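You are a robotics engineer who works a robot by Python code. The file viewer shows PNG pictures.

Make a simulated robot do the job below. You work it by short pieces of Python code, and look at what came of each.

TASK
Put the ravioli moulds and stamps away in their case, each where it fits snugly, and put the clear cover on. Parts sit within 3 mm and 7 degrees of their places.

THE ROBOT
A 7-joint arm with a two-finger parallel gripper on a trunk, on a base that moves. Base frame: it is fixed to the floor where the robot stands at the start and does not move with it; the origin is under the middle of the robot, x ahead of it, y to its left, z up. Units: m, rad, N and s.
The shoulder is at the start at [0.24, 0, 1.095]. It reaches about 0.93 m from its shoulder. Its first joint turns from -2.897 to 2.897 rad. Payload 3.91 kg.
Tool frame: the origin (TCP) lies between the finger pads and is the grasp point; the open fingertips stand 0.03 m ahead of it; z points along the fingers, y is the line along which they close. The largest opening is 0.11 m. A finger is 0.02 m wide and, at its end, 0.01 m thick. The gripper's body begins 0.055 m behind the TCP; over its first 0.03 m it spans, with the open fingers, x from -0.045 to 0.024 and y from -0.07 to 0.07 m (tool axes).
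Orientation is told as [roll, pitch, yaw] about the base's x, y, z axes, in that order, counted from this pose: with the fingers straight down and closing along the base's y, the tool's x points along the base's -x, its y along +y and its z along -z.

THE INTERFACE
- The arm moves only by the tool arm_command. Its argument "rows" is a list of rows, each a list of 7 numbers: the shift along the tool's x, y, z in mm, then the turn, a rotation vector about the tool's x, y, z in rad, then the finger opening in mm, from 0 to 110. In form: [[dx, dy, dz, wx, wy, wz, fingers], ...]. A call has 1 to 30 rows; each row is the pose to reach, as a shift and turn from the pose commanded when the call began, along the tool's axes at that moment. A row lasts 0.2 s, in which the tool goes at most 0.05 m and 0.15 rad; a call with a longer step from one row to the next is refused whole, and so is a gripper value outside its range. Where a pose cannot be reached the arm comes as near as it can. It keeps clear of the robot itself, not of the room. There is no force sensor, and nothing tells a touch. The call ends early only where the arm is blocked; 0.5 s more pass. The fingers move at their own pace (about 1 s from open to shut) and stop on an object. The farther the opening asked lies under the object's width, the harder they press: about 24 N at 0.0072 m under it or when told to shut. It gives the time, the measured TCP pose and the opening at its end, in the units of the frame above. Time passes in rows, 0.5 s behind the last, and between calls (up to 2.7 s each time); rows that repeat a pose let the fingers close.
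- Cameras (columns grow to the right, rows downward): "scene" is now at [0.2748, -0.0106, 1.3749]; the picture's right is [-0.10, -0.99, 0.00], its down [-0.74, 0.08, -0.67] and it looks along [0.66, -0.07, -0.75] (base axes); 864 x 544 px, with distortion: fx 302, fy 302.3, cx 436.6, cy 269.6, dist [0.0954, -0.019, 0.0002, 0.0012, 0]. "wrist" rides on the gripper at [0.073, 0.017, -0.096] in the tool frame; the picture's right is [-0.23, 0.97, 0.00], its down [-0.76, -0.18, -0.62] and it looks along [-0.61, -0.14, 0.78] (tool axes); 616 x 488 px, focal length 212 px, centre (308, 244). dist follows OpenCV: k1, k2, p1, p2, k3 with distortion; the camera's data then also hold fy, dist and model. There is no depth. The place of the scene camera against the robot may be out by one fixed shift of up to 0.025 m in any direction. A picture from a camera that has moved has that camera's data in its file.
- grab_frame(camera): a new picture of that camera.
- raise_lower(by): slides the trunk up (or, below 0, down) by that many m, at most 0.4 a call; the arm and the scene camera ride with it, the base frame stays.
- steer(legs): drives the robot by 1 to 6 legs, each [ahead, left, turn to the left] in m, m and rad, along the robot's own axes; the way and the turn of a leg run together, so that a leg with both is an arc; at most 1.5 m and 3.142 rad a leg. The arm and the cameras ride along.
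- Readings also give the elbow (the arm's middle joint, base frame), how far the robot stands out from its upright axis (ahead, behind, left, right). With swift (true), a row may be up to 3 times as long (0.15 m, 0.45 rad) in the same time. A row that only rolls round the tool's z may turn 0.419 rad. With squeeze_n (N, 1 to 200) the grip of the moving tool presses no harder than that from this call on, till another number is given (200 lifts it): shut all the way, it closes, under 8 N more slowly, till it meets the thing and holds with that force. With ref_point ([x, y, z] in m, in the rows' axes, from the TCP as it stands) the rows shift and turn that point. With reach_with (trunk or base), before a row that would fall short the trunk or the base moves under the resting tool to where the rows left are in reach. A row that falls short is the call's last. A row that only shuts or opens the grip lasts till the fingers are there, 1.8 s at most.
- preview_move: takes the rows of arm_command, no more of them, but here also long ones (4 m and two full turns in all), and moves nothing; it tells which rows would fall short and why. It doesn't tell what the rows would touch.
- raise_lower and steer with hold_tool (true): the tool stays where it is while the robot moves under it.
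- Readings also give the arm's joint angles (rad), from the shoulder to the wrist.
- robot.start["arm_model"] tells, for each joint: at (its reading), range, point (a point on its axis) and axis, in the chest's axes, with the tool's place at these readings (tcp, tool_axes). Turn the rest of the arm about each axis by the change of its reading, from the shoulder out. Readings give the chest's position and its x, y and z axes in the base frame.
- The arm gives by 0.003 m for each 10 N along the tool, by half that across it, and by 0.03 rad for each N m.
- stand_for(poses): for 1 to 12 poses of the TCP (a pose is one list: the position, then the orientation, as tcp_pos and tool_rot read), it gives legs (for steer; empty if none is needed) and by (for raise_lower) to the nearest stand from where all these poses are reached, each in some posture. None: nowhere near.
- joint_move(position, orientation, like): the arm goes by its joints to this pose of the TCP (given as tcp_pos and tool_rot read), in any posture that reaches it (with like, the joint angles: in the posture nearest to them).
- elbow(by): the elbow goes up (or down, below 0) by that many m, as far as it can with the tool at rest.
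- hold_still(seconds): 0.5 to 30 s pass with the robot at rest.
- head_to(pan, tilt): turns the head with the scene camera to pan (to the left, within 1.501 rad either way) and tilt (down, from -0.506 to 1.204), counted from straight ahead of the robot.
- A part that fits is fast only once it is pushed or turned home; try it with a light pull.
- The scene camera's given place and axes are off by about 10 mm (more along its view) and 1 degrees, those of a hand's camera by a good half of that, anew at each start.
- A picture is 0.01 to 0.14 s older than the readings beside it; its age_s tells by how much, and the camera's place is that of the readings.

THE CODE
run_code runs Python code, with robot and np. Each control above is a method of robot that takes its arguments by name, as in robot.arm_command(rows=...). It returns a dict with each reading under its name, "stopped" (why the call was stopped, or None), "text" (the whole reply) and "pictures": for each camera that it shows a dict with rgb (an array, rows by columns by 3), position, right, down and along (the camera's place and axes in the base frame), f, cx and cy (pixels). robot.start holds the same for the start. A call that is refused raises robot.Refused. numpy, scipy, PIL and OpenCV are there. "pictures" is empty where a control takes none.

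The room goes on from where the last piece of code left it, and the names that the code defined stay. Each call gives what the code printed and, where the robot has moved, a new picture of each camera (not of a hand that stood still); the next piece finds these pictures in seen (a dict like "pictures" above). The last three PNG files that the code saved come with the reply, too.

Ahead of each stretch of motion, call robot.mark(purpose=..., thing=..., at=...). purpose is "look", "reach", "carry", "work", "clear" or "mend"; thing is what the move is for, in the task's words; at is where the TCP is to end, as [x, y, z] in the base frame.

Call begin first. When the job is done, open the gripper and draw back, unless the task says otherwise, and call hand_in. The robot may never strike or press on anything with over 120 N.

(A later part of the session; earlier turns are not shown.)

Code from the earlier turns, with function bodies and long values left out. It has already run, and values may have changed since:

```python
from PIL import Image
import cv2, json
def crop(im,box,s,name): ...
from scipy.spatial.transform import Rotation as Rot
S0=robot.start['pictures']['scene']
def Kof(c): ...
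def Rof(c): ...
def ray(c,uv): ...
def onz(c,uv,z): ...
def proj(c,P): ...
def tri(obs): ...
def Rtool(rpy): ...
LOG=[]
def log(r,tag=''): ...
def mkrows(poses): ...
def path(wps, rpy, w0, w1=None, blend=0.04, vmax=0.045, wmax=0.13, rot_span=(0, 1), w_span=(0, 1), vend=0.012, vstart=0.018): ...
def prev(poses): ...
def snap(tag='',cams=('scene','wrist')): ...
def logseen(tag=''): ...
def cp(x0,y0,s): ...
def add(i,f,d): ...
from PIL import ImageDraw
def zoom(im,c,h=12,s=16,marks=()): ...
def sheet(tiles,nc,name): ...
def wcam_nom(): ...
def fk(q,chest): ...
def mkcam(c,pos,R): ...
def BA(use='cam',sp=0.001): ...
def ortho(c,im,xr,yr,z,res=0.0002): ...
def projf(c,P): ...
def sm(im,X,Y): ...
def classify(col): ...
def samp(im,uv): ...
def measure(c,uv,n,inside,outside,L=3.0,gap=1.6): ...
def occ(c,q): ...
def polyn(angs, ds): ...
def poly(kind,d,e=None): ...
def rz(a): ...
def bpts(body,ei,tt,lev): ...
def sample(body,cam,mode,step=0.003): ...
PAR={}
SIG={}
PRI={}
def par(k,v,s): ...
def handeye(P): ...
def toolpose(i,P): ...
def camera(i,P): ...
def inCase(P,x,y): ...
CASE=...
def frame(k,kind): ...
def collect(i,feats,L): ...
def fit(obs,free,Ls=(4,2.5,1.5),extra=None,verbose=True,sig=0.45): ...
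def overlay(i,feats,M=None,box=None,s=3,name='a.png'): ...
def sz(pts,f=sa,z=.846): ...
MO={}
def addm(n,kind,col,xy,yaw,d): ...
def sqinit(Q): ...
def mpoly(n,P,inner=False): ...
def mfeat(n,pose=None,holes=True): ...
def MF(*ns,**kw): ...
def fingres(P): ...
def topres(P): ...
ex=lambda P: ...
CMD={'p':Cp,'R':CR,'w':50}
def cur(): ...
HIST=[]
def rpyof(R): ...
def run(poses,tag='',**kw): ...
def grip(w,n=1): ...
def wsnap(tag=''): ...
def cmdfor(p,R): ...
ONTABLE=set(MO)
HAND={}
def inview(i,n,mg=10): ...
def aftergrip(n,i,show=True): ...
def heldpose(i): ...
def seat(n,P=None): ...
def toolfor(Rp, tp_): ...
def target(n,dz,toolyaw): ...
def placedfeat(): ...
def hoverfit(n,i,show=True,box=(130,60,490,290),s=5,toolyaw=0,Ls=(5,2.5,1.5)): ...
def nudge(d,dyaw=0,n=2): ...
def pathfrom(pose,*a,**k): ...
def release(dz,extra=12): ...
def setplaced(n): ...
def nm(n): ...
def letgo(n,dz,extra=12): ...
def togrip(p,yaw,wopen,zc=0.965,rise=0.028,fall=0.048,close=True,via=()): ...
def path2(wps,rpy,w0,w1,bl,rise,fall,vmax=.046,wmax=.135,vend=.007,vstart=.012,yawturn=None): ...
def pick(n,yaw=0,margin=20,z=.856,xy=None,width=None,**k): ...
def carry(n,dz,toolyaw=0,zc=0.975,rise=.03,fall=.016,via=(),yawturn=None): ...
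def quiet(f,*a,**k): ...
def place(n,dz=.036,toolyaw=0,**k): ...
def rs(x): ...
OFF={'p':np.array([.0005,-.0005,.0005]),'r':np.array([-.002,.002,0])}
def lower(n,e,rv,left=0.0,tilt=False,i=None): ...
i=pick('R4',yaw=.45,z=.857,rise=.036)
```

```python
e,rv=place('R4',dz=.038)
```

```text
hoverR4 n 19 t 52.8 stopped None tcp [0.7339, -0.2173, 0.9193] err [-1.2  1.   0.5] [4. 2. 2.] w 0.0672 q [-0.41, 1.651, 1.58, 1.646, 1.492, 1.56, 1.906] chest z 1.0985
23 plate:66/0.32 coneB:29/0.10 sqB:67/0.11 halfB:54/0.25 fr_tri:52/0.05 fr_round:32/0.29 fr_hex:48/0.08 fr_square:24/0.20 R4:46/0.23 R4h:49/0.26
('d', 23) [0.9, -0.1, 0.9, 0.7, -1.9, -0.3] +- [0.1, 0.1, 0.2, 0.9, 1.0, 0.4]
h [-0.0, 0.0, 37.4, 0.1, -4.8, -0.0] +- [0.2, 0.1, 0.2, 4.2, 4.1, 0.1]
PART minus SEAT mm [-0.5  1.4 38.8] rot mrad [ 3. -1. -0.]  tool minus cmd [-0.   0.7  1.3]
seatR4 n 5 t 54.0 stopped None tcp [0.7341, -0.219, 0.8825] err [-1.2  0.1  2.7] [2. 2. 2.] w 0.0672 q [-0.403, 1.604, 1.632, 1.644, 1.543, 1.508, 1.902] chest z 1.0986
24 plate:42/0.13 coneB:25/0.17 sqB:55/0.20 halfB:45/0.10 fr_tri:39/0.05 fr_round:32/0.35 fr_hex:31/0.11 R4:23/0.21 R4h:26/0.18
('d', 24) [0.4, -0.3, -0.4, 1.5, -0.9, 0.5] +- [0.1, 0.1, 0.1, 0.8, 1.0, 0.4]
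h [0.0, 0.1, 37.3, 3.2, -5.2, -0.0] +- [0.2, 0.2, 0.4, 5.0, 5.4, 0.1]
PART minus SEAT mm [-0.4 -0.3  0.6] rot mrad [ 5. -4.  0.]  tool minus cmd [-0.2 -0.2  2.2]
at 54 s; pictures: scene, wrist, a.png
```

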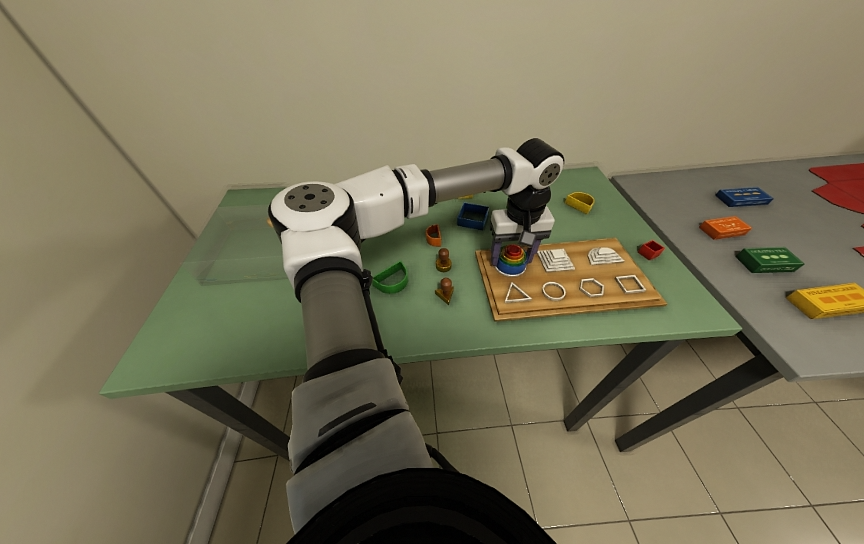

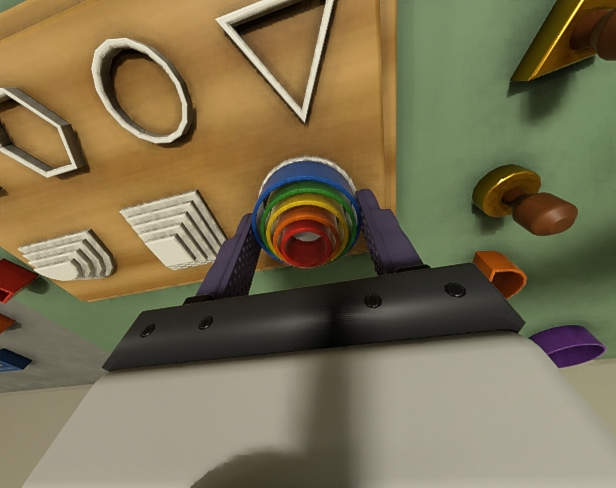

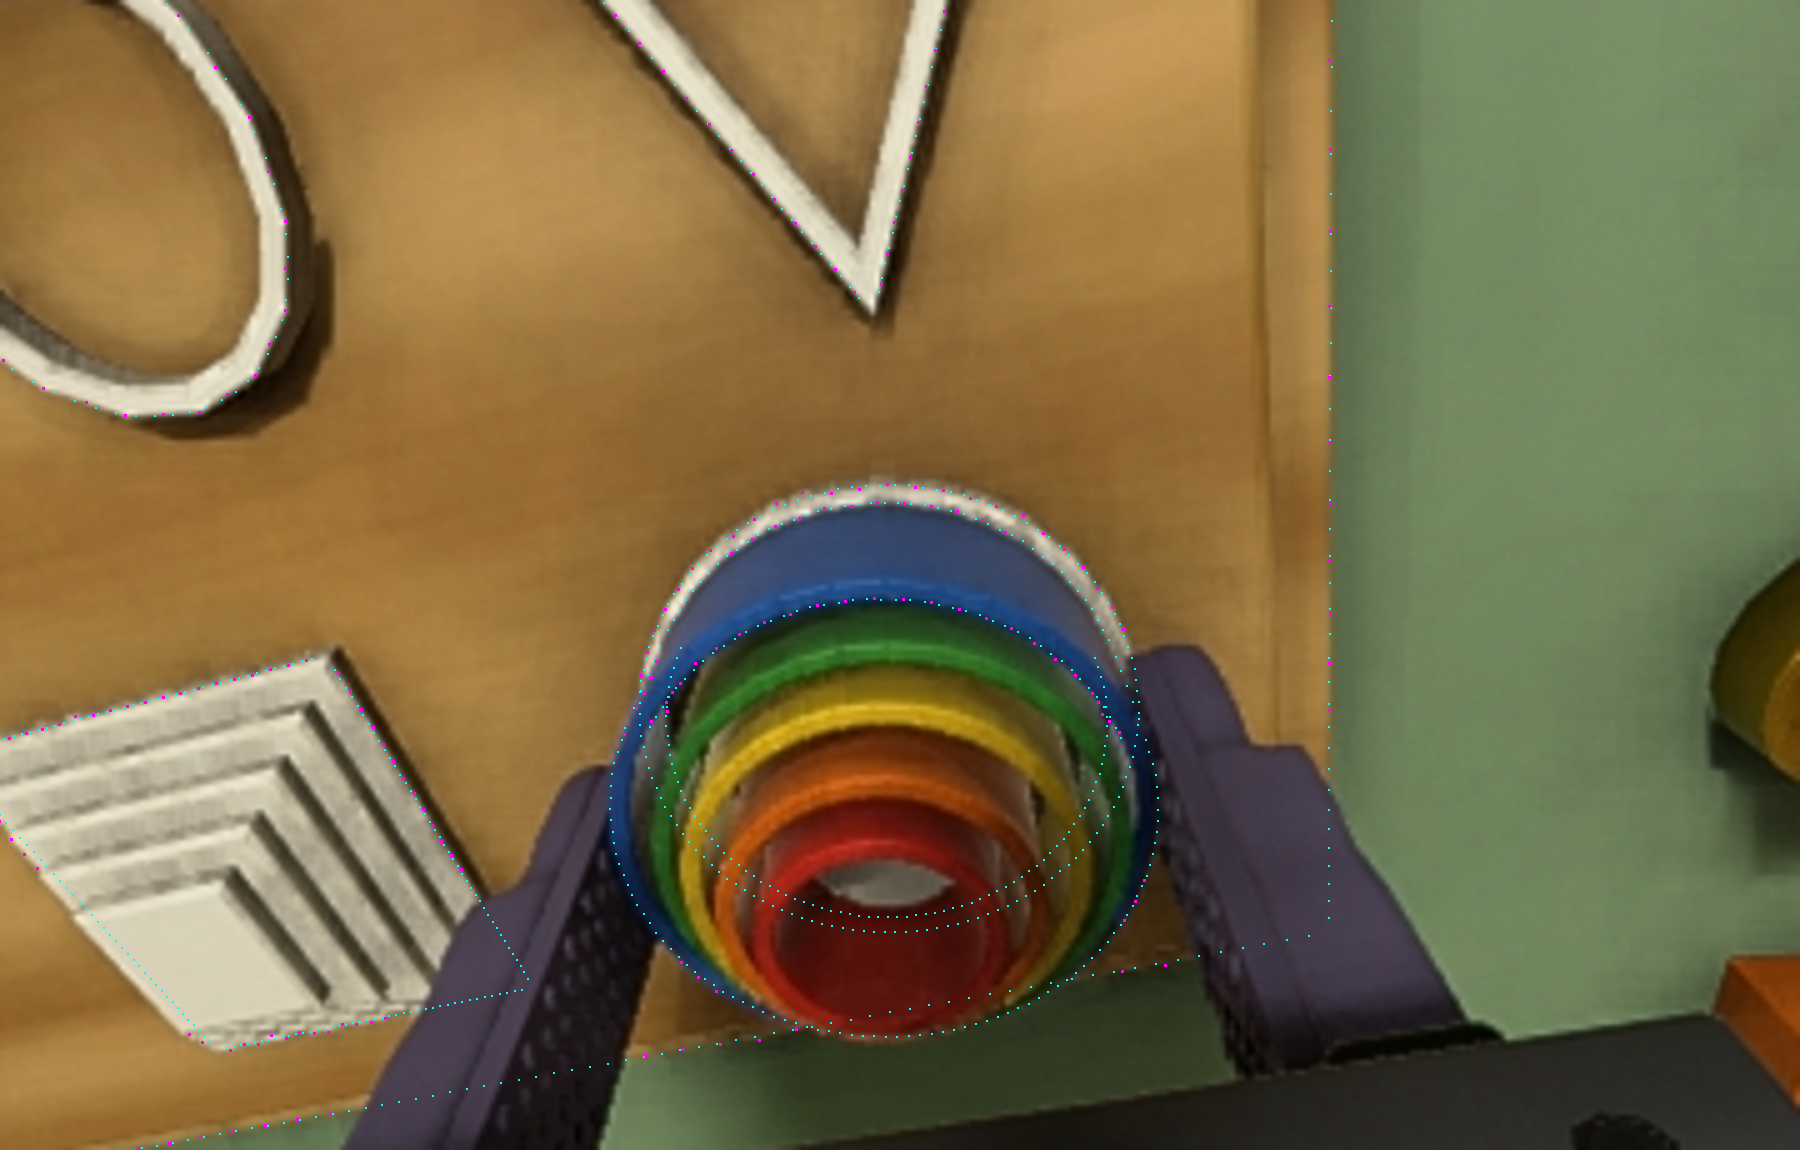

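```python
sc=camera(0,PAR); scd=mkcam(S0,sc['position'],sc['R'])
par('HS',.012,.002)
def adds(n,kind,name,xy,yaw,d):
    MO[n]=dict(kind=kind,col='brass',name=name); par(n,[xy[0],xy[1],yaw],[.006,.006,.3 if kind!='round' else 1e-4]); par(n+'_d',d,.002)
z_=PAR['zt'][0]+.012
Q=sz([(962,486),(1028,474),(1011,526)],z=z_); c=Q.mean(0); an=np.angle(np.exp(3j*np.arctan2(*(Q-c).T[::-1])).sum())/3; print(c,an,np.linalg.norm(Q-c,axis=1)); adds('T0','tri','triangle stamp',c,an,.0122)
adds('T1','round','round stamp',sz([(993,394)],z=z_)[0],0,.0185)
def cw(i): c=camera(i,PAR); return mkcam(LOG[i],c['position'],c['R'])
Q=onz(cw(16),np.array([(378,587),(455,563),(549,618),(563,694)])/3,z_)[:,:2]; E=np.diff(Q,axis=0); an=np.angle(np.exp(6j*(np.arctan2(E[:,1],E[:,0])+np.pi/2)).sum())/6; c=(Q[0]+Q[3])/2; print(c,an,np.linalg.norm(E,axis=1)); adds('T2','hex','hexagon stamp',c,an,.0178)
Q=onz(cw(22),np.array([(36,664),(134,629),(275,735),(178,766)])/3,z_)[:,:2]; c,an,h=sqinit(Q); print(c,an,h); adds('T3','square','square stamp',c,an,h)
def sfeat(n,pose=None):
    if pose is None: pose=lambda P:(rz(P[n][2]),np.r_[P[n][:2],P['zt'][0]])
    return {n:(lambda P:(poly(MO[n]['kind'],P[n+'_d'][0]),0,P['HS'][0],*pose(P)),'sil',['yellow','orange'],['table','white','wood'],0.002)}
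def SF(*ns):
    f={}
    for n in ns: f.update(sfeat(n))
    return f
OB={9:SF('T0','T1'),13:SF('T0','T1'),17:SF('T0','T1'),23:SF('T0','T1'),3:SF('T0','T1'),12:SF('T2'),16:SF('T2','T0'),22:SF('T3'),0:SF('T0','T1','T2','T3')}
TS=['T0','T1','T2','T3']
M=fit(OB,TS+[t+'_d' for t in TS]+['HS'],Ls=(4,2.5,1.5))
def tile(i,f,M,c,h=60,s=4.5):
    u=projf(camera(i,PAR),np.r_[c,.84])[0].round().astype(int); return overlay(i,f,M,(u[0]-h,u[1]-h,u[0]+h,u[1]+h),s,None)
sheet([tile(i,OB[i],M,PAR[n][:2]) for i,n in [(13,'T0'),(13,'T1'),(12,'T2'),(16,'T2'),(22,'T3'),(16,'T0')]],3,'a.png')
```

```text
[ 0.6773696  -0.06401441] -0.9078051193755986 [0.02484781 0.02424783 0.02440562]
[0.59280645 0.11261164] 0.0741823911639701 [0.01961124 0.01943168 0.02081522]
[0.70765877 0.15839823] 0.5407435532670883 0.016541086959317726
9 T0:39/0.15 T1:35/0.12
13 T0:47/0.25 T1:34/0.12
17 T0:33/0.18 T1:34/0.20
23 T0:39/0.13 T1:33/0.12
3 T0:42/0.31 T1:37/0.18
12 T2:54/0.60
16 T2:44/0.54 T0:49/0.82
22 T3:61/0.44
0 T0:64/0.14 T1:40/0.14 T2:67/0.29 T3:65/0.25
T0 [675.7, -64.1, -895.3] +- [0.1, 0.1, 4.3]
T1 [765.1, -68.8, -0.0] +- [0.1, 0.1, 0.1]
T2 [592.2, 113.5, 63.8] +- [0.1, 0.1, 12.1]
T3 [707.1, 158.9, 522.7] +- [0.1, 0.2, 7.9]
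T0_d [12.5] +- [0.0]
T1_d [18.9] +- [0.1]
T2_d [17.5] +- [0.1]
T3_d [16.5] +- [0.1]
HS [12.8] +- [0.1]
at 54 s; pictures: a.png
```

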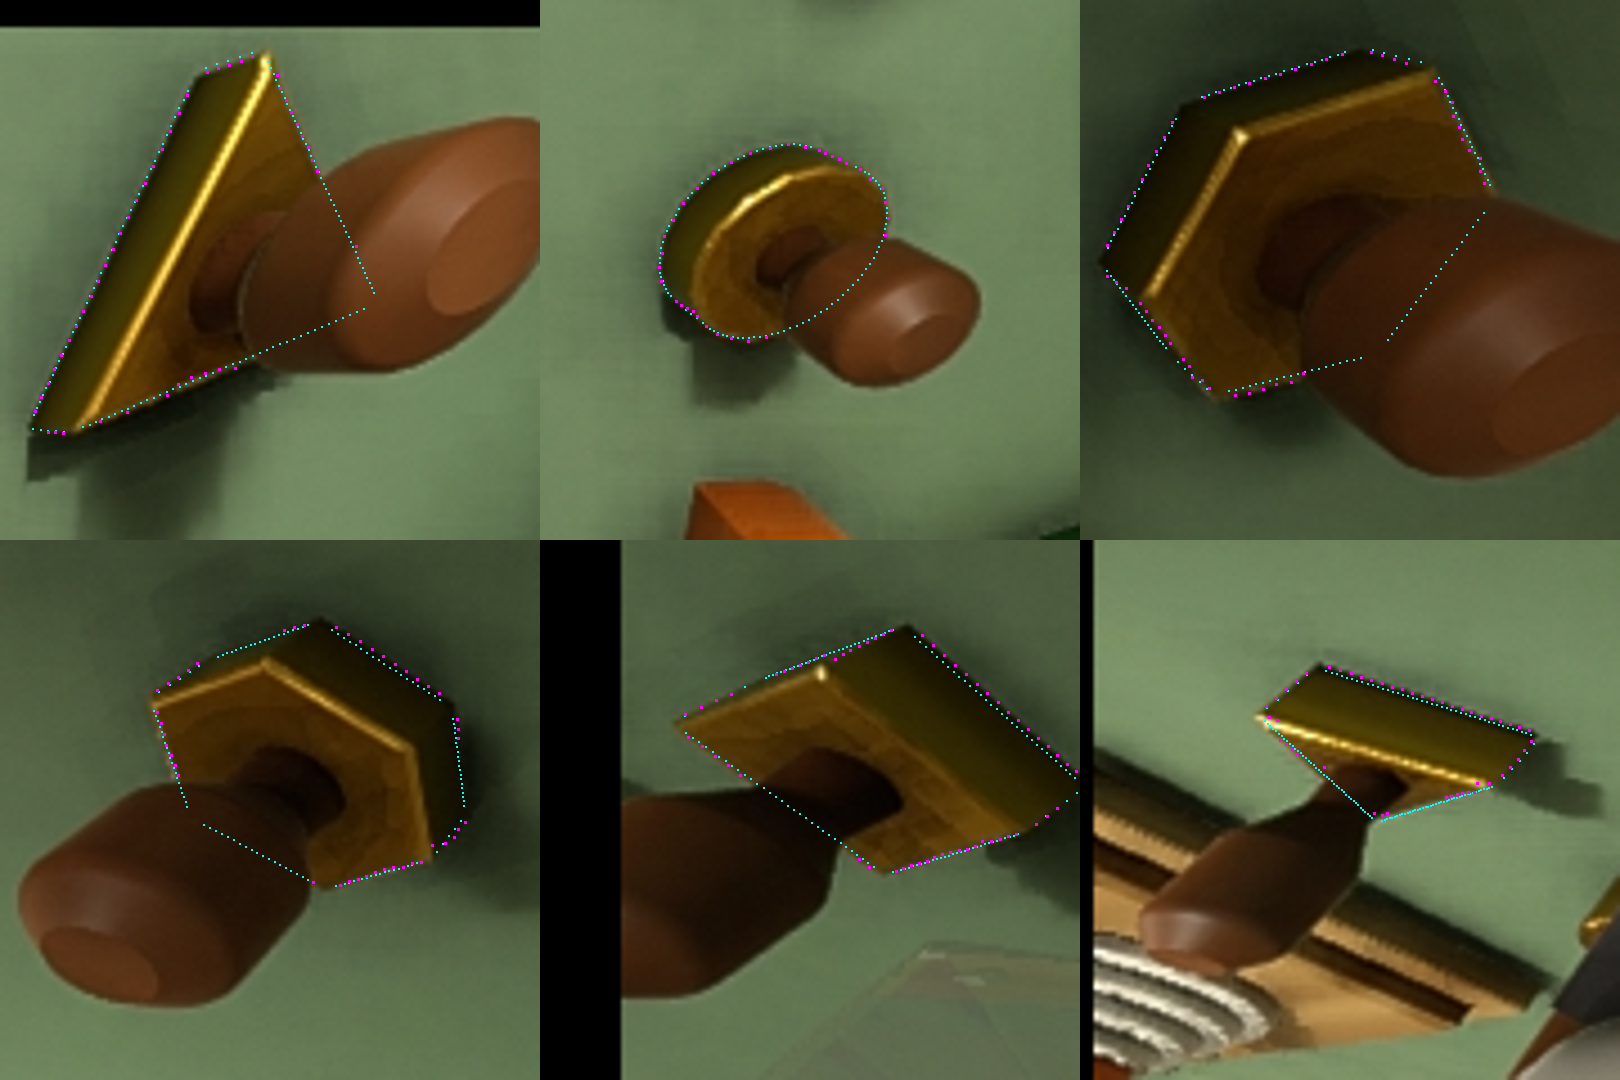

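```python
def circ(i,c,r,z): 
    t=np.linspace(0,2*np.pi,90); return projf(camera(i,PAR),np.c_[c[0]+r*np.cos(t),c[1]+r*np.sin(t),np.full(90,PAR['zt'][0]+z)])
def hull_mask(i,c,prof,box,s):
    m=np.zeros(((box[3]-box[1])*s,(box[2]-box[0])*s),np.uint8)
    for (r0,z0),(r1,z1) in zip(prof,prof[1:]):
        P=(np.r_[circ(i,c,r0,z0),circ(i,c,r1,z1)]-box[:2])*s; cv2.fillConvexPoly(m,cv2.convexHull(P.astype(np.int32)),1)
    return m
def showprof(i,n,prof,h=55,s=7):
    c=PAR[n][:2]; u=projf(camera(i,PAR),np.r_[c,.857])[0].round().astype(int); box=np.array([u[0]-h,u[1]-h,u[0]+h,u[1]+h])
    a=Image.fromarray(np.clip(LOG[i]['rgb']*1.5,0,255).astype(np.uint8)).crop(tuple(box)).resize((2*h*s,2*h*s),Image.BICUBIC); d=ImageDraw.Draw(a)
    for r_,z in prof:
        for X,Y in (circ(i,c,r_,z)-box[:2])*s: d.point([X,Y],fill=(0,255,255))
    return a
prof=[(.007,.0125),(.007,.022),(.012,.034),(.013,.052),(.008,.058)]
sheet([showprof(16,'T0',prof),showprof(16,'T2',prof),showprof(13,'T1',prof),showprof(12,'T2',prof)],2,'a.png')
```

```text
at 54 s; pictures: a.png
```

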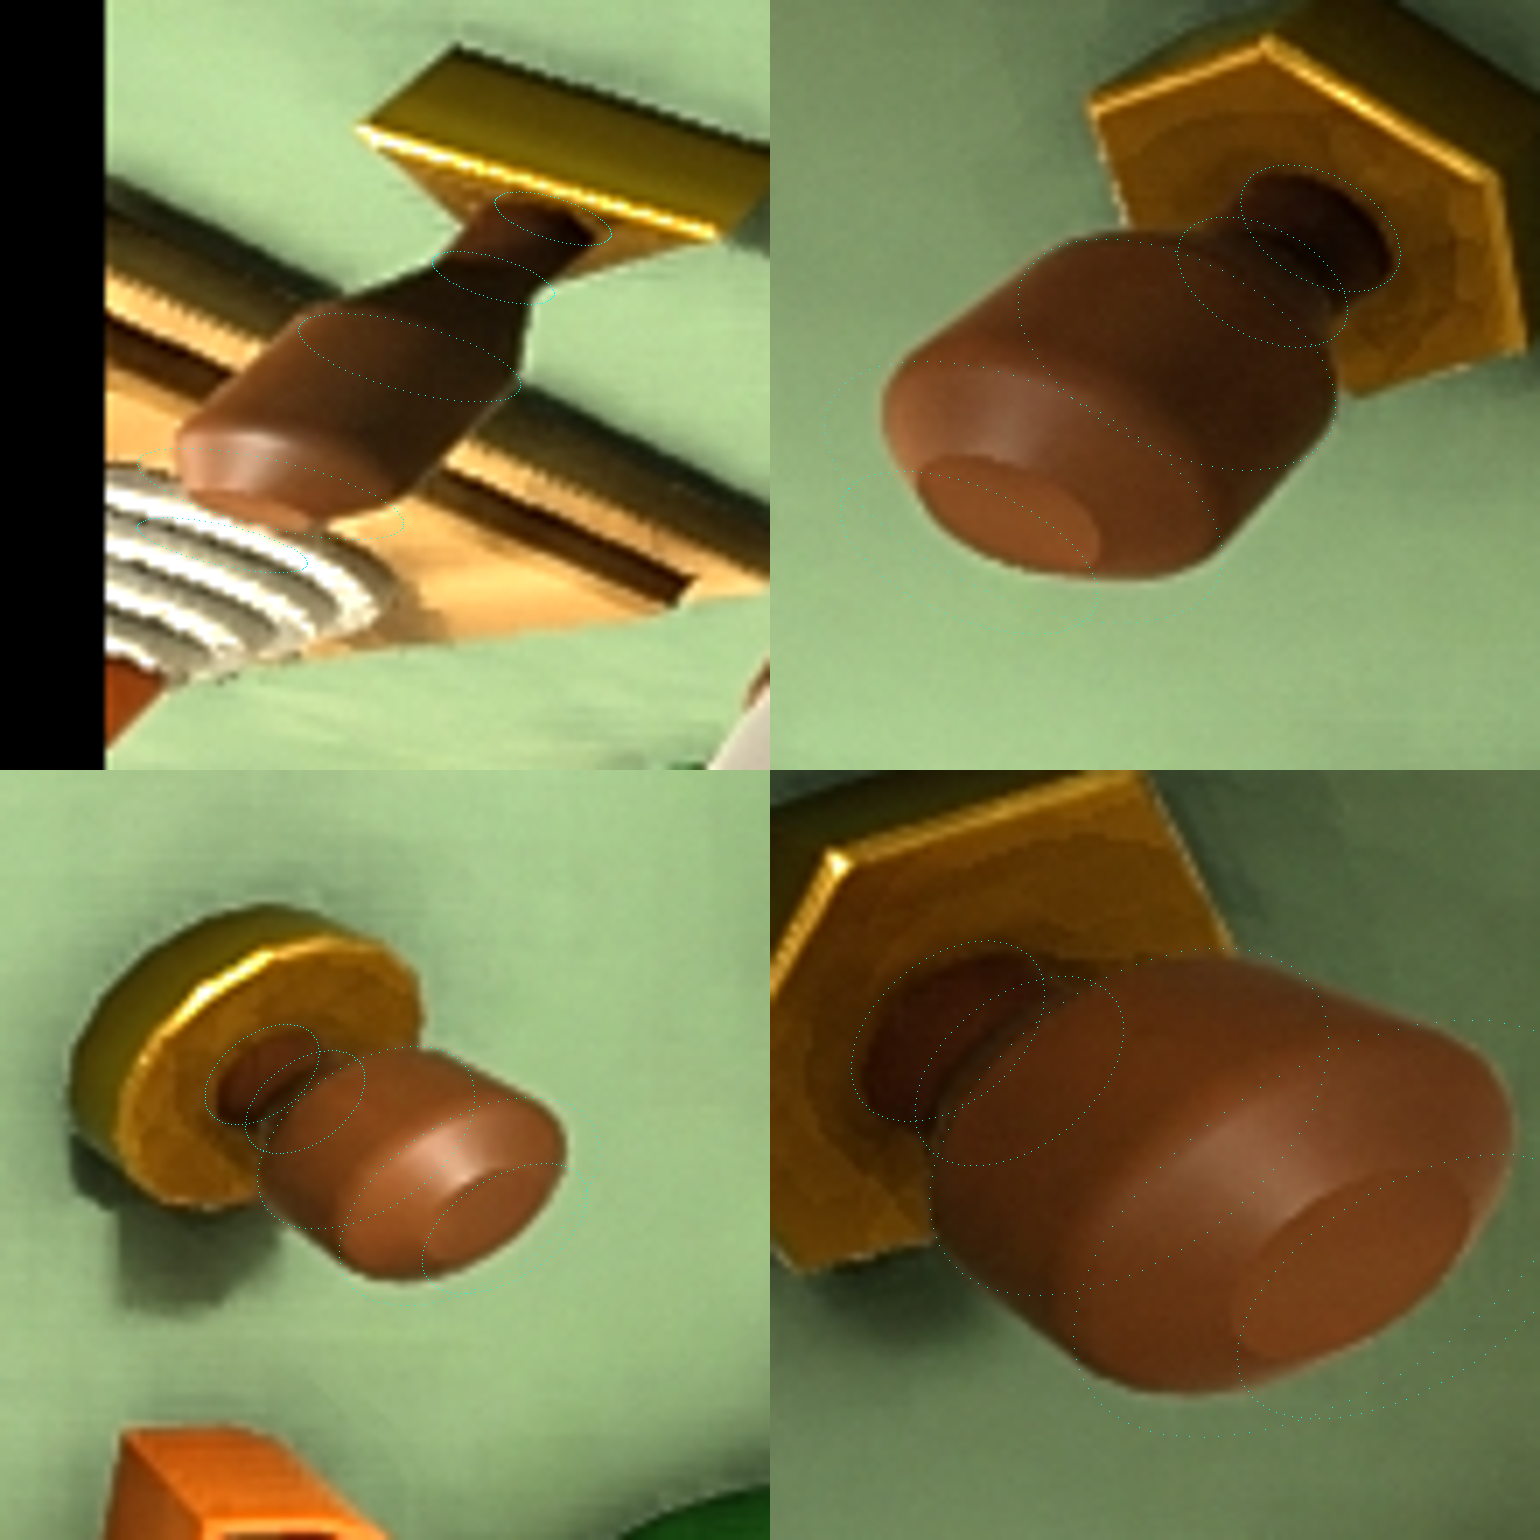

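```python
_mfeat=mfeat; _seat=seat
def mfeat(n,pose=None,holes=True): return sfeat(n,pose) if n[0]=='T' else _mfeat(n,pose,holes)
def seat(n,P=None):
    P=P or PAR
    if n[0]!='T': return _seat(n,P)
    k=int(n[1]); R,t=inCase(P,P['fr'][5] if k==0 else P['fr'][0],P['fr'][1+k]); return R,t+[0,0,P['zu'][0]]
SYM=dict(square=np.pi/2,tri=2*np.pi/3,hex=np.pi/3)
def target(n,dz,toolyaw):
    R,t=seat(n); kind=MO[n]['kind']; p,Rt=toolfor(R,t+[0,0,dz]); d=toolyaw-rpyof(Rt)[2]
    if kind in SYM: d=np.round(d/SYM[kind])*SYM[kind]
    if kind=='half': d=0
    return toolfor(R@rz(d),t+[0,0,dz])
def pick(n,yaw=0,margin=20,z=.857,xy=None,width=None,sq=12,**k):
    p=np.r_[PAR[n][:2] if xy is None else xy,z]; w=(width or 2000*PAR[n+'_d'][0])+margin
    ps=togrip(p,yaw,min(w,110),**k)
    pv=robot.preview_move(rows=mkrows(ps))['text']
    if not pv.startswith('every row'): print(pv); return None
    robot.mark(purpose='reach',thing=nm(n),at=p.tolist())
    run(ps,'grip'+n,squeeze_n=sq); return wsnap('grip'+n)
def aftergrip(n,i,box=(130,60,490,290),s=5):
    ONTABLE.discard(n)
    others=[m for m in ONTABLE if inview(i,m)]
    tp,Rt=toolpose(i,PAR); g=np.r_[PAR[n][:2],tp[2]]-tp
    if MO[n]['kind']!='half': PAR[n][:2]-=(Rt[:,1]*(g@Rt[:,1]))[:2]
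    PRI[n]=PAR[n].copy(); SIG[n][:2]=.004; PRI[n+'_d']=PAR[n+'_d'].copy(); SIG[n+'_d'][:]=.0005
    for m in others: PRI[m]=PAR[m].copy(); SIG[m][:]=[.001,.001,.02 if MO[m]['kind']!='round' else 1e-4]
    f={**MF(n),**{k:v for k,v in CASE.items() if k!='plate'},**MF(*others)}
    M=fit({i:f},[('d',i),n,n+'_d']+others,Ls=(5,2.5,1.5))
    tp,Rt=toolpose(i,PAR); HAND['R0']=Rt.T@rz(PAR[n][2]); HAND['n']=n
    par('h',np.r_[Rt.T@(np.r_[PAR[n][:2],PAR['zt'][0]]-tp),0,0,0],[.0015,.001,.0005,.006,.01,.02 if MO[n]['kind']!='round' else 1e-4]); print('in hand',(PAR['h']*1000).round(1),'yaw',round(PAR[n][2]-rpyof(Rt)[2],3))
    overlay(i,f,M,box,s,'a.png')
ONTABLE|=set(TS)
letgo('R4',0)
i=pick('T3',yaw=.5,z=.8755,width=24,margin=22,sq=20,rise=.042,fall=.04,zc=.97); aftergrip('T3',i)
```

```text
openR4 n 1 t 54.8 stopped None tcp [0.7352, -0.2177, 0.8794] err [-0.1  1.4 -0.4] [-1.  3.  1.] w 0.0796 q [-0.405, 1.6, 1.635, 1.646, 1.546, 1.504, 1.901] chest z 1.0985
gripT3 n 16 t 59.4 stopped None tcp [0.7085, 0.1598, 0.8745] err [ 1.9  0.4 -0.5] [-4.  3. -5.] w 0.0227 q [-1.243, 1.553, 1.613, 1.829, 1.595, 1.534, 2.058] chest z 1.1009
25 T3:33/0.07 D3:80/0.21 D3h:37/0.16 T1:18/0.18 D1:54/0.37 D1h:17/0.63
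('d', 25) [-1.6, 0.3, 1.4, -1.0, -1.4, -0.7] +- [0.5, 0.5, 0.3, 1.5, 1.5, 1.6]
T3 [706.8, 158.9, 518.6] +- [0.6, 0.5, 14.1]
T3_d [16.2] +- [0.2]
D3 [732.5, 54.8, -2521.4] +- [0.5, 0.5, 4.0]
T1 [765.0, -69.4, -0.0] +- [0.5, 0.5, 0.1]
D1 [862.2, -62.0, 1580.1] +- [0.6, 0.6, 13.4]
in hand [ 0.6 -0.2 55.9  0.   0.   0. ] yaw 0.024
at 59 s; pictures: scene, wrist, a.png
```

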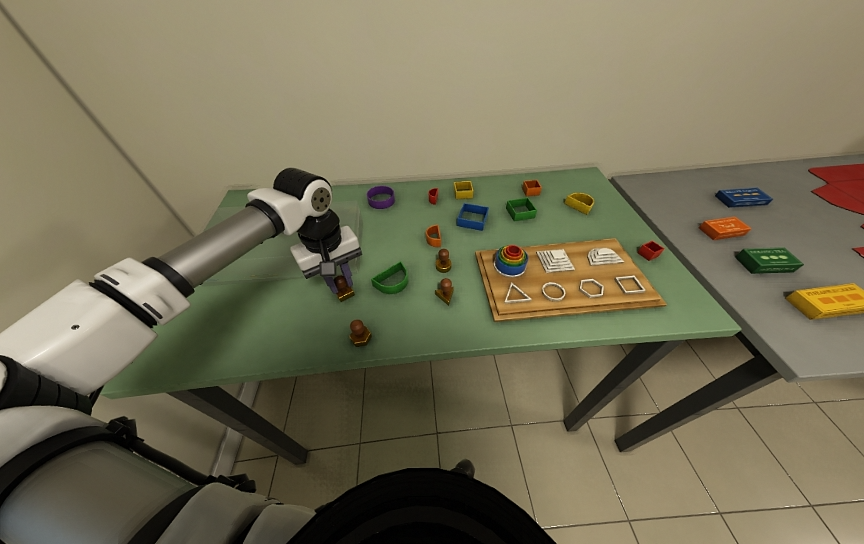

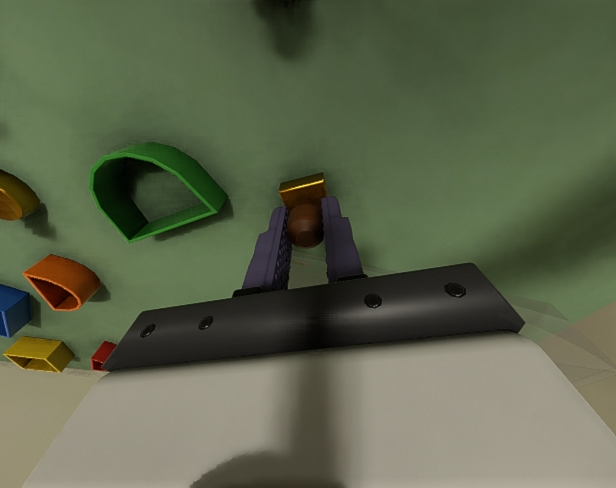

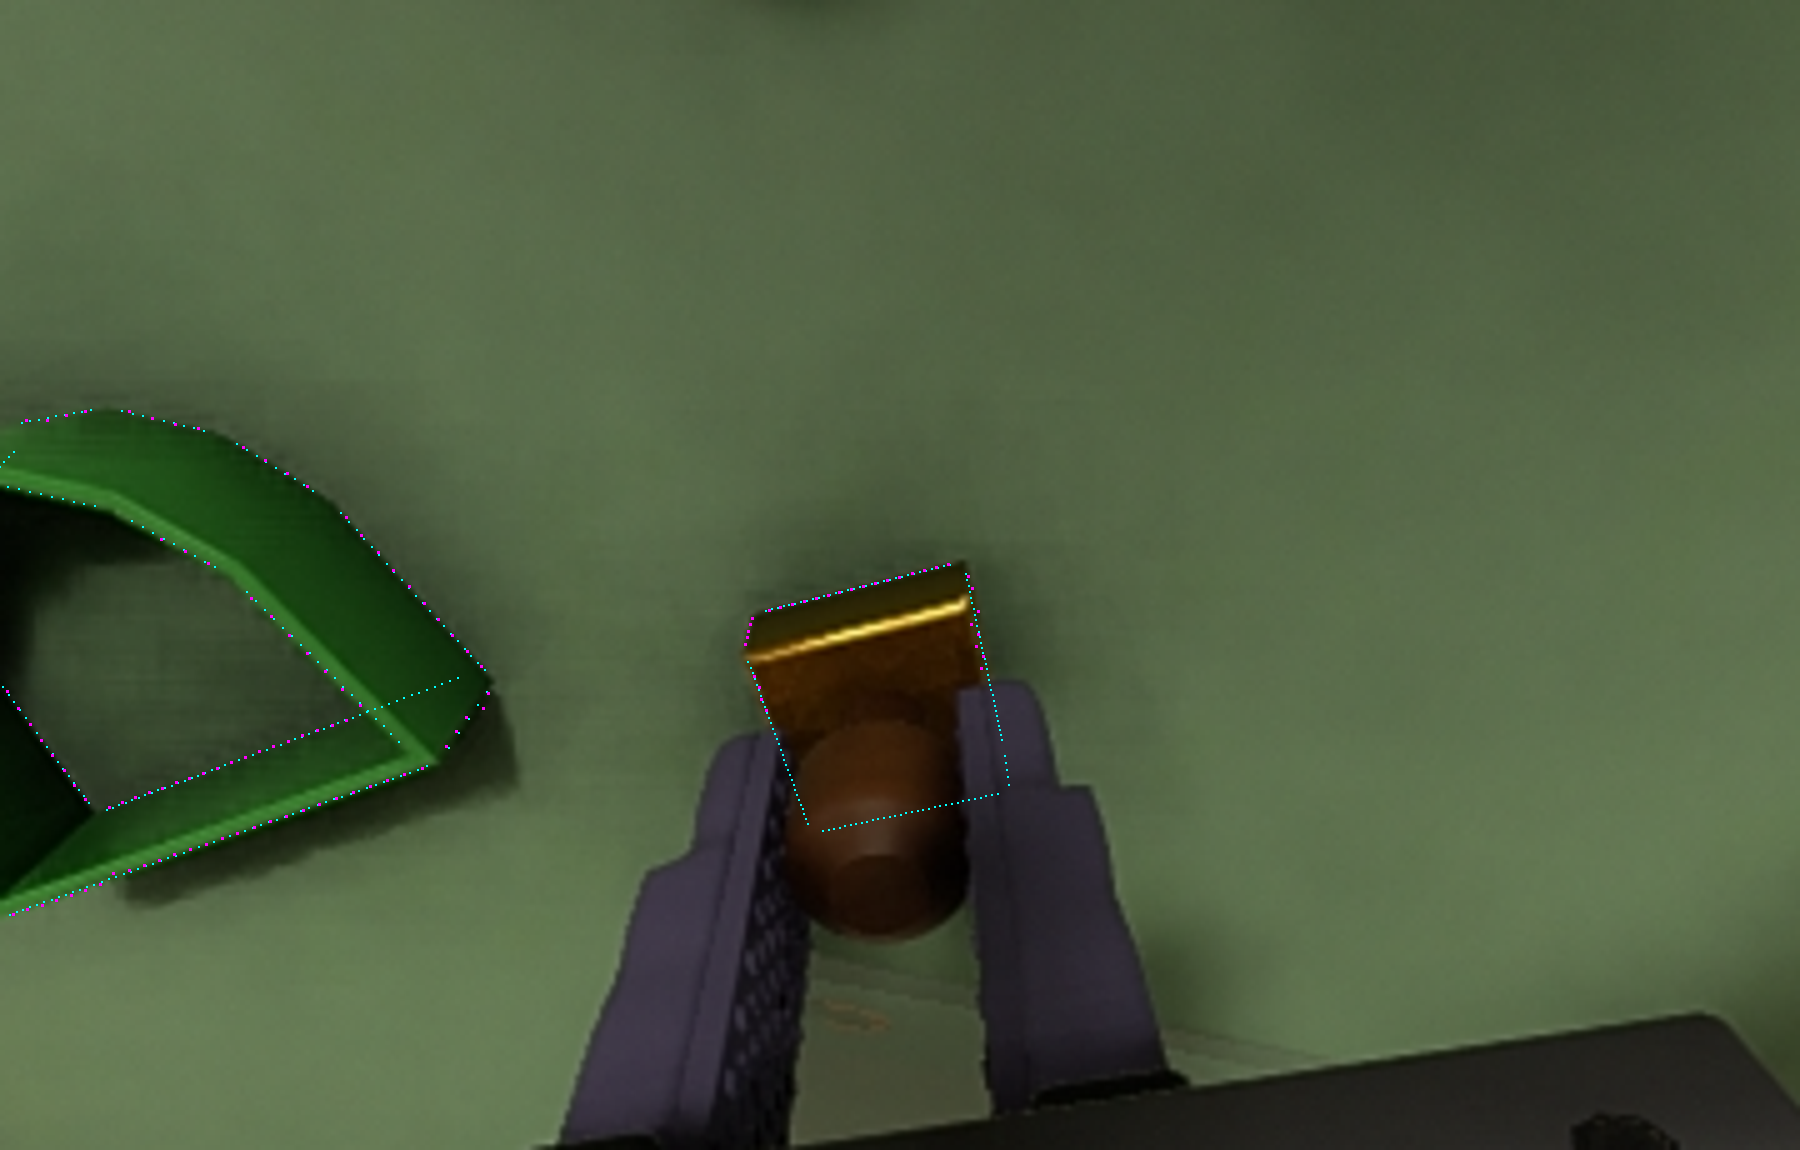

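```python
i=carry('T3',.013,0,zc=.985,rise=.035,fall=.025); e,rv=hoverfit('T3',i)
```

```text
hoverT3 n 20 t 63.8 stopped None tcp [0.6531, -0.4486, 0.9078] err [-0.1 -1.   0.4] [4. 2. 1.] w 0.0227 q [0.162, 1.656, 1.646, 1.333, 1.466, 1.52, 1.656] chest z 1.1009
26 plate:47/0.44 coneB:17/0.15 sqB:58/0.15 halfB:9/0.24 fr_round:32/0.28 fr_hex:48/0.08 fr_square:11/0.15 T3:28/0.11
('d', 26) [0.1, -0.0, 0.4, -0.1, -0.8, 0.6] +- [0.1, 0.1, 0.2, 1.2, 1.3, 0.8]
h [3.1, -0.5, 56.0, -0.4, -0.7, 2.6] +- [0.2, 0.3, 0.5, 6.0, 10.0, 12.3]
PART minus SEAT mm [-4.1 -1.1 13.7] rot mrad [5. 1. 2.]  tool minus cmd [-1.  -1.7  1.4]
at 64 s; pictures: scene, wrist, a.png
```

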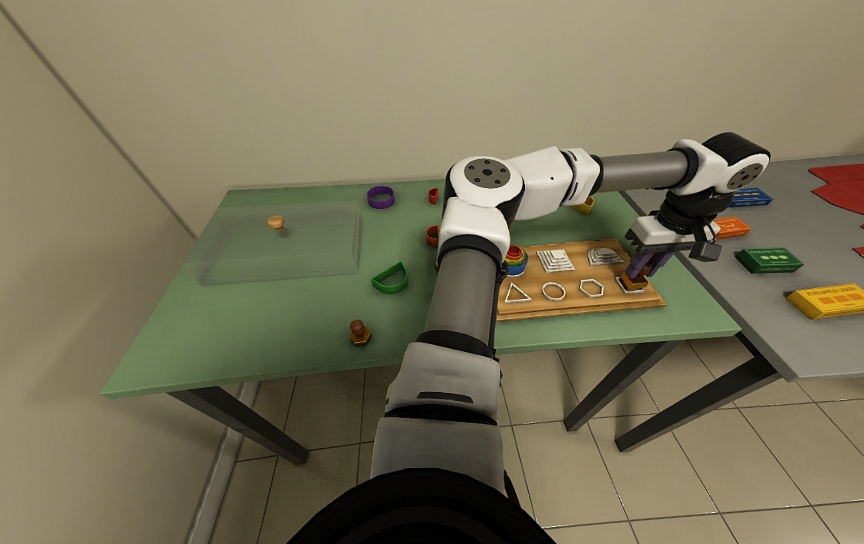

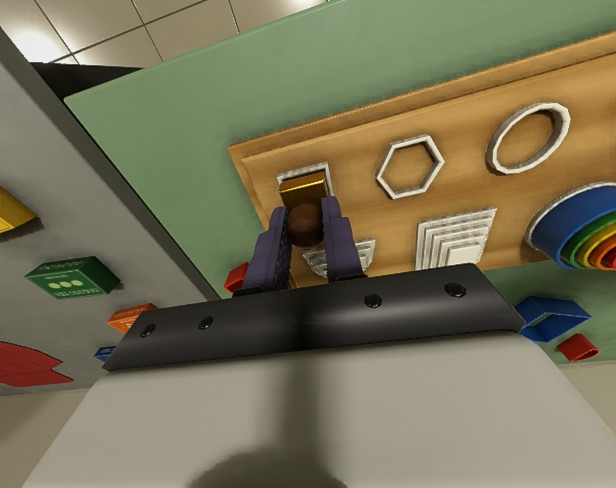

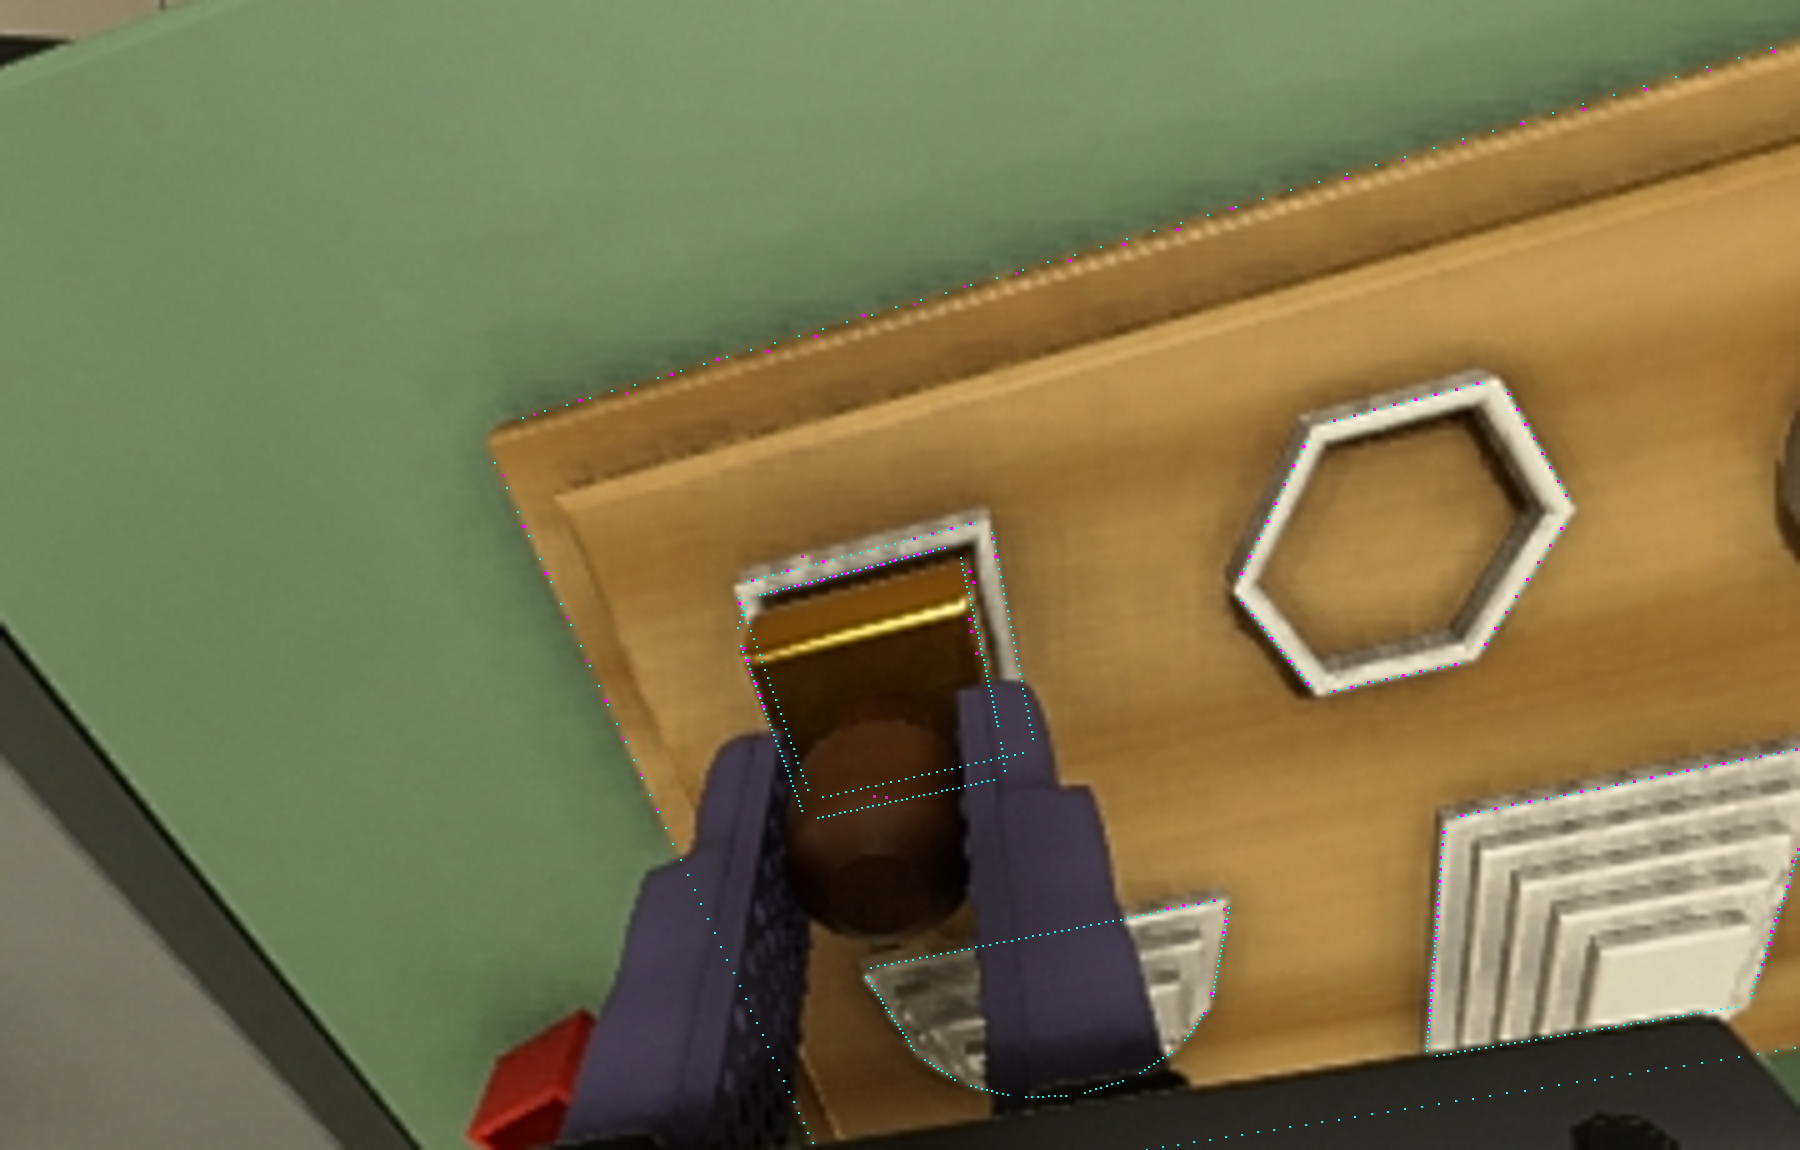

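```python
def hoverfit(n,i,show=True,box=(130,60,490,290),s=5,Ls=(4,2.5,1.5),fixh=None):
    SIG[('d',i)][:3]=.0015; fixh=n[0]=='T' if fixh is None else fixh
    hf_=mfeat(n,pose=heldpose(i)); f=dict(CASE)
    if fixh: PAR['h']=PRI['h'].copy(); M=fit({i:f},[('d',i)],Ls=Ls)
    else: M=fit({i:{**f,**hf_}},[('d',i),'h'],Ls=Ls)
    Rp,tp_=heldpose(i)(PAR); Rs,ts=seat(n); e=tp_-ts; rv=Rot.from_matrix(Rp@Rs.T).as_euler('xyz')
    sym={**SYM,'round':1e-9,'half':2*np.pi}[MO[n]['kind']]; rv[2]=(rv[2]+sym/2)%sym-sym/2
    print('PART minus SEAT mm',(e*1000).round(1),'rot mrad',(rv*1000).round(0),' tool minus cmd',((toolpose(i,PAR)[0]-CMD['p'])*1000).round(1))
    if show: overlay(i,{**f,**hf_},M,box,s,'a.png')
    return e,rv
e,rv=hoverfit('T3',26,show=False)
i=lower('T3',e,rv,left=-.0003); e,rv=hoverfit('T3',i,box=(220,130,440,270),s=8)
```

```text
26 plate:47/0.44 coneB:17/0.14 sqB:58/0.15 halfB:9/0.24 fr_round:32/0.28 fr_hex:48/0.08 fr_square:11/0.15
('d', 26) [0.1, -0.0, 0.4, -0.1, -0.8, 0.6] +- [0.1, 0.1, 0.2, 1.2, 1.3, 0.8]
PART minus SEAT mm [-1.6 -0.9 13.9] rot mrad [ 6.  2. -0.]  tool minus cmd [-1.  -1.7  1.4]
seatT3 n 4 t 65.1 stopped None tcp [0.6526, -0.4466, 0.8944] err [-1.6  0.7  1.2] [2. 2. 1.] w 0.0227 q [0.161, 1.639, 1.662, 1.333, 1.482, 1.501, 1.656] chest z 1.1009
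27 plate:45/0.44 coneB:15/0.16 sqB:45/0.10 halfB:7/0.14 fr_round:32/0.26 fr_hex:48/0.08 fr_square:16/0.24
('d', 27) [0.3, -0.9, 0.2, -0.4, 0.9, 0.2] +- [0.1, 0.1, 0.2, 1.1, 1.3, 0.8]
PART minus SEAT mm [-0.5  0.3 -0.6] rot mrad [ 4. -1. -1.]  tool minus cmd [-1.  -0.8  1.1]
at 65 s; pictures: scene, wrist, a.png
```

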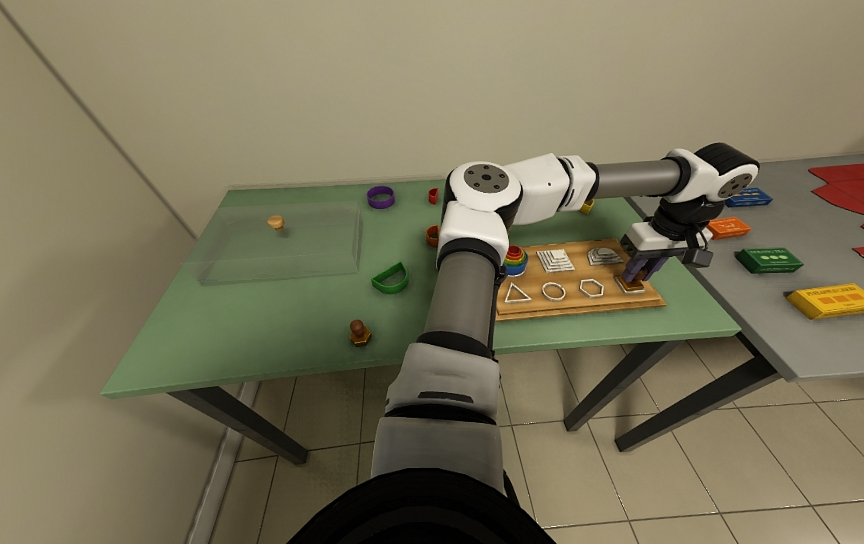

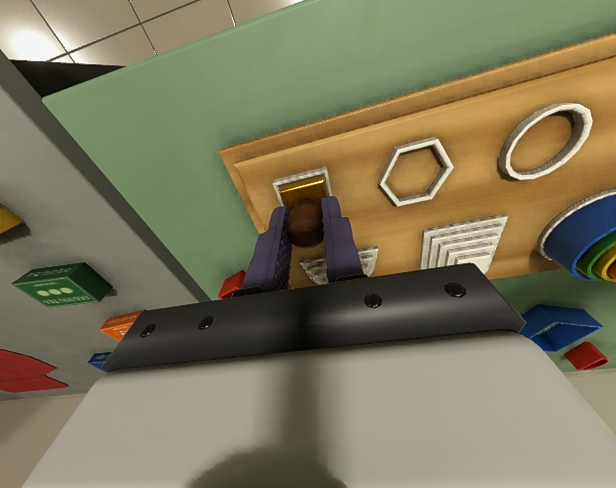

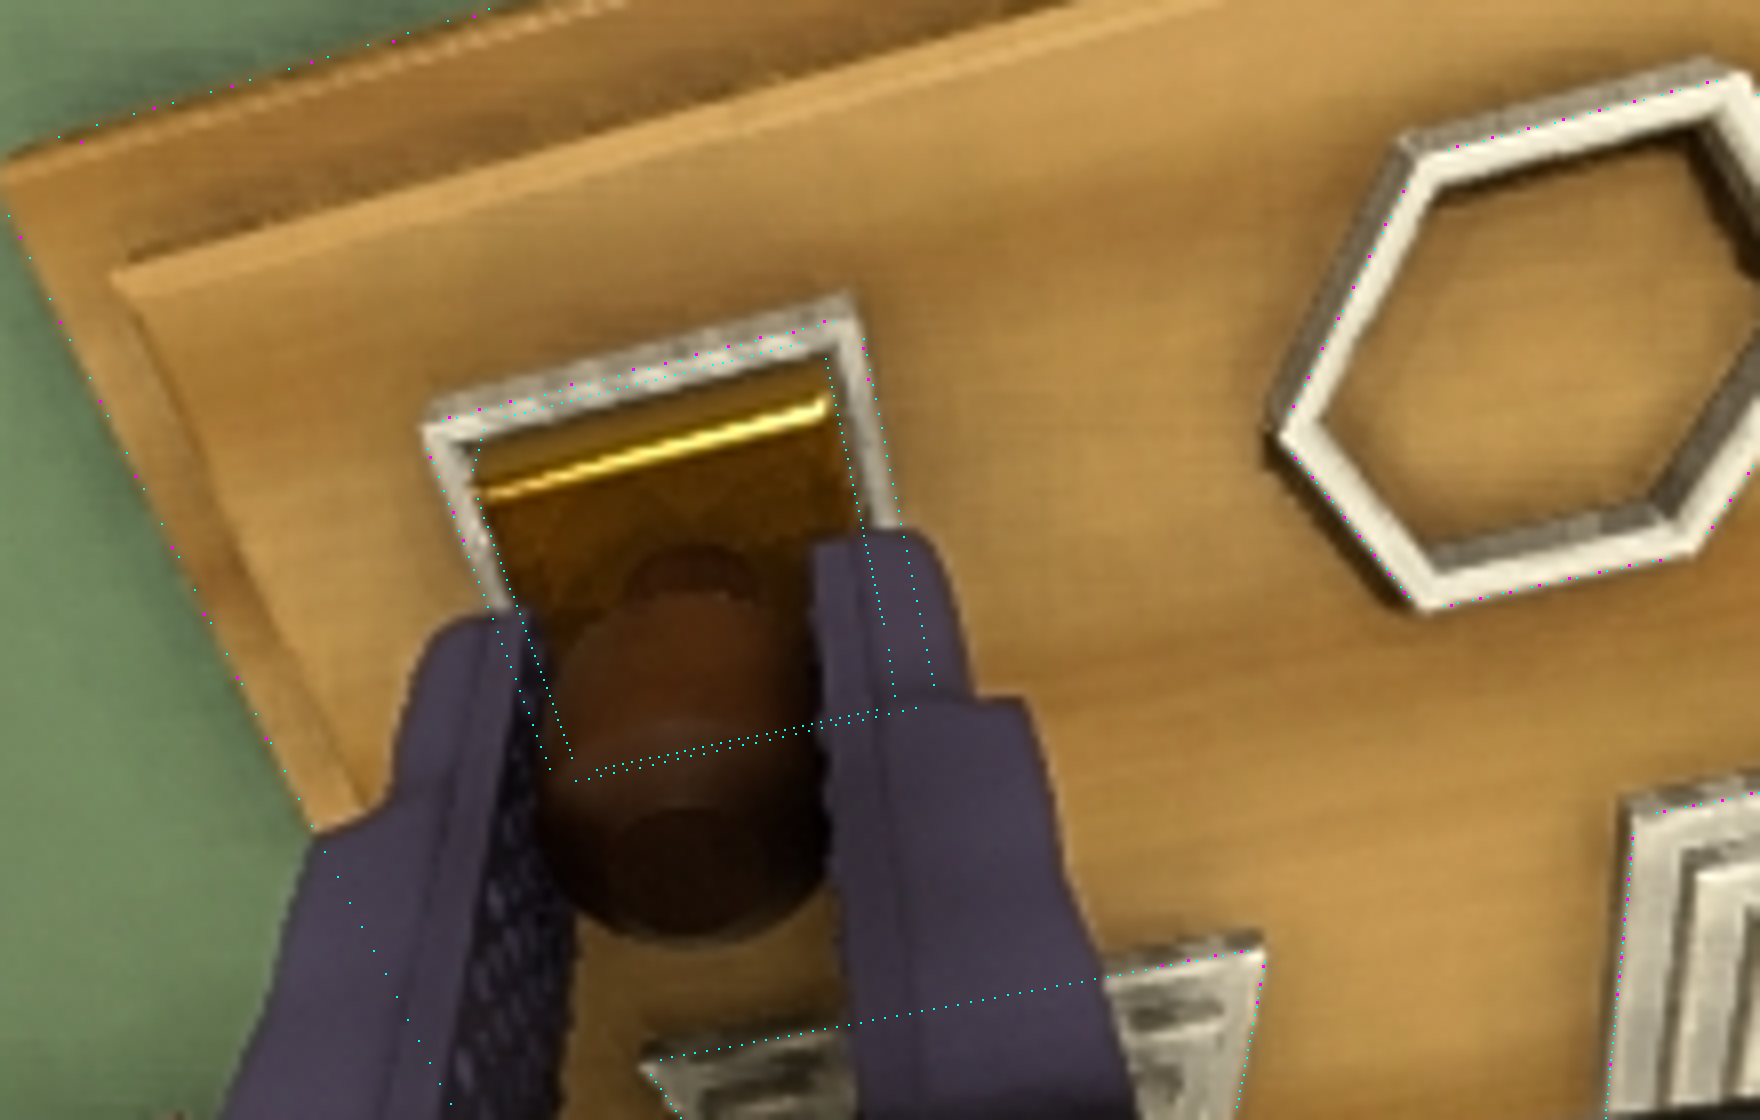

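```python
letgo('T3',0,14)
i=pick('T2',yaw=.04,z=.8755,width=24,margin=22,sq=20,rise=.038,fall=.04,zc=.97); aftergrip('T2',i,box=(220,130,440,270),s=8)
```

```text
openT3 n 1 t 65.8 stopped None tcp [0.6527, -0.4467, 0.8941] err [-1.5  0.6  0.9] [2. 2. 1.] w 0.0367 q [0.161, 1.639, 1.662, 1.333, 1.482, 1.499, 1.658] chest z 1.1009
gripT2 n 20 t 71.3 stopped None tcp [0.5932, 0.1132, 0.8766] err [ 1.5 -0.8  1.6] [-5. -2. -2.] w 0.0229 q [-1.443, 1.529, 1.6, 2.262, 1.623, 1.571, 2.285] chest z 1.0975
28 T2:30/0.06 coneB:19/0.24 sqB:17/0.14 fr_tri:40/0.09 T0:42/0.16
('d', 28) [-0.4, -0.4, 0.1, 0.5, -0.9, -0.7] +- [0.5, 0.6, 0.5, 1.2, 1.5, 1.4]
T2 [592.8, 113.3, 67.9] +- [0.6, 0.6, 18.8]
T2_d [17.7] +- [0.2]
T0 [675.8, -63.5, -908.1] +- [0.4, 0.4, 14.0]
D3 [732.5, 54.8, -2521.4] +- [1.0, 1.0, 20.0]
in hand [ 0.   0.1 57.2  0.   0.   0. ] yaw 0.03
at 71 s; pictures: scene, wrist, a.png
```

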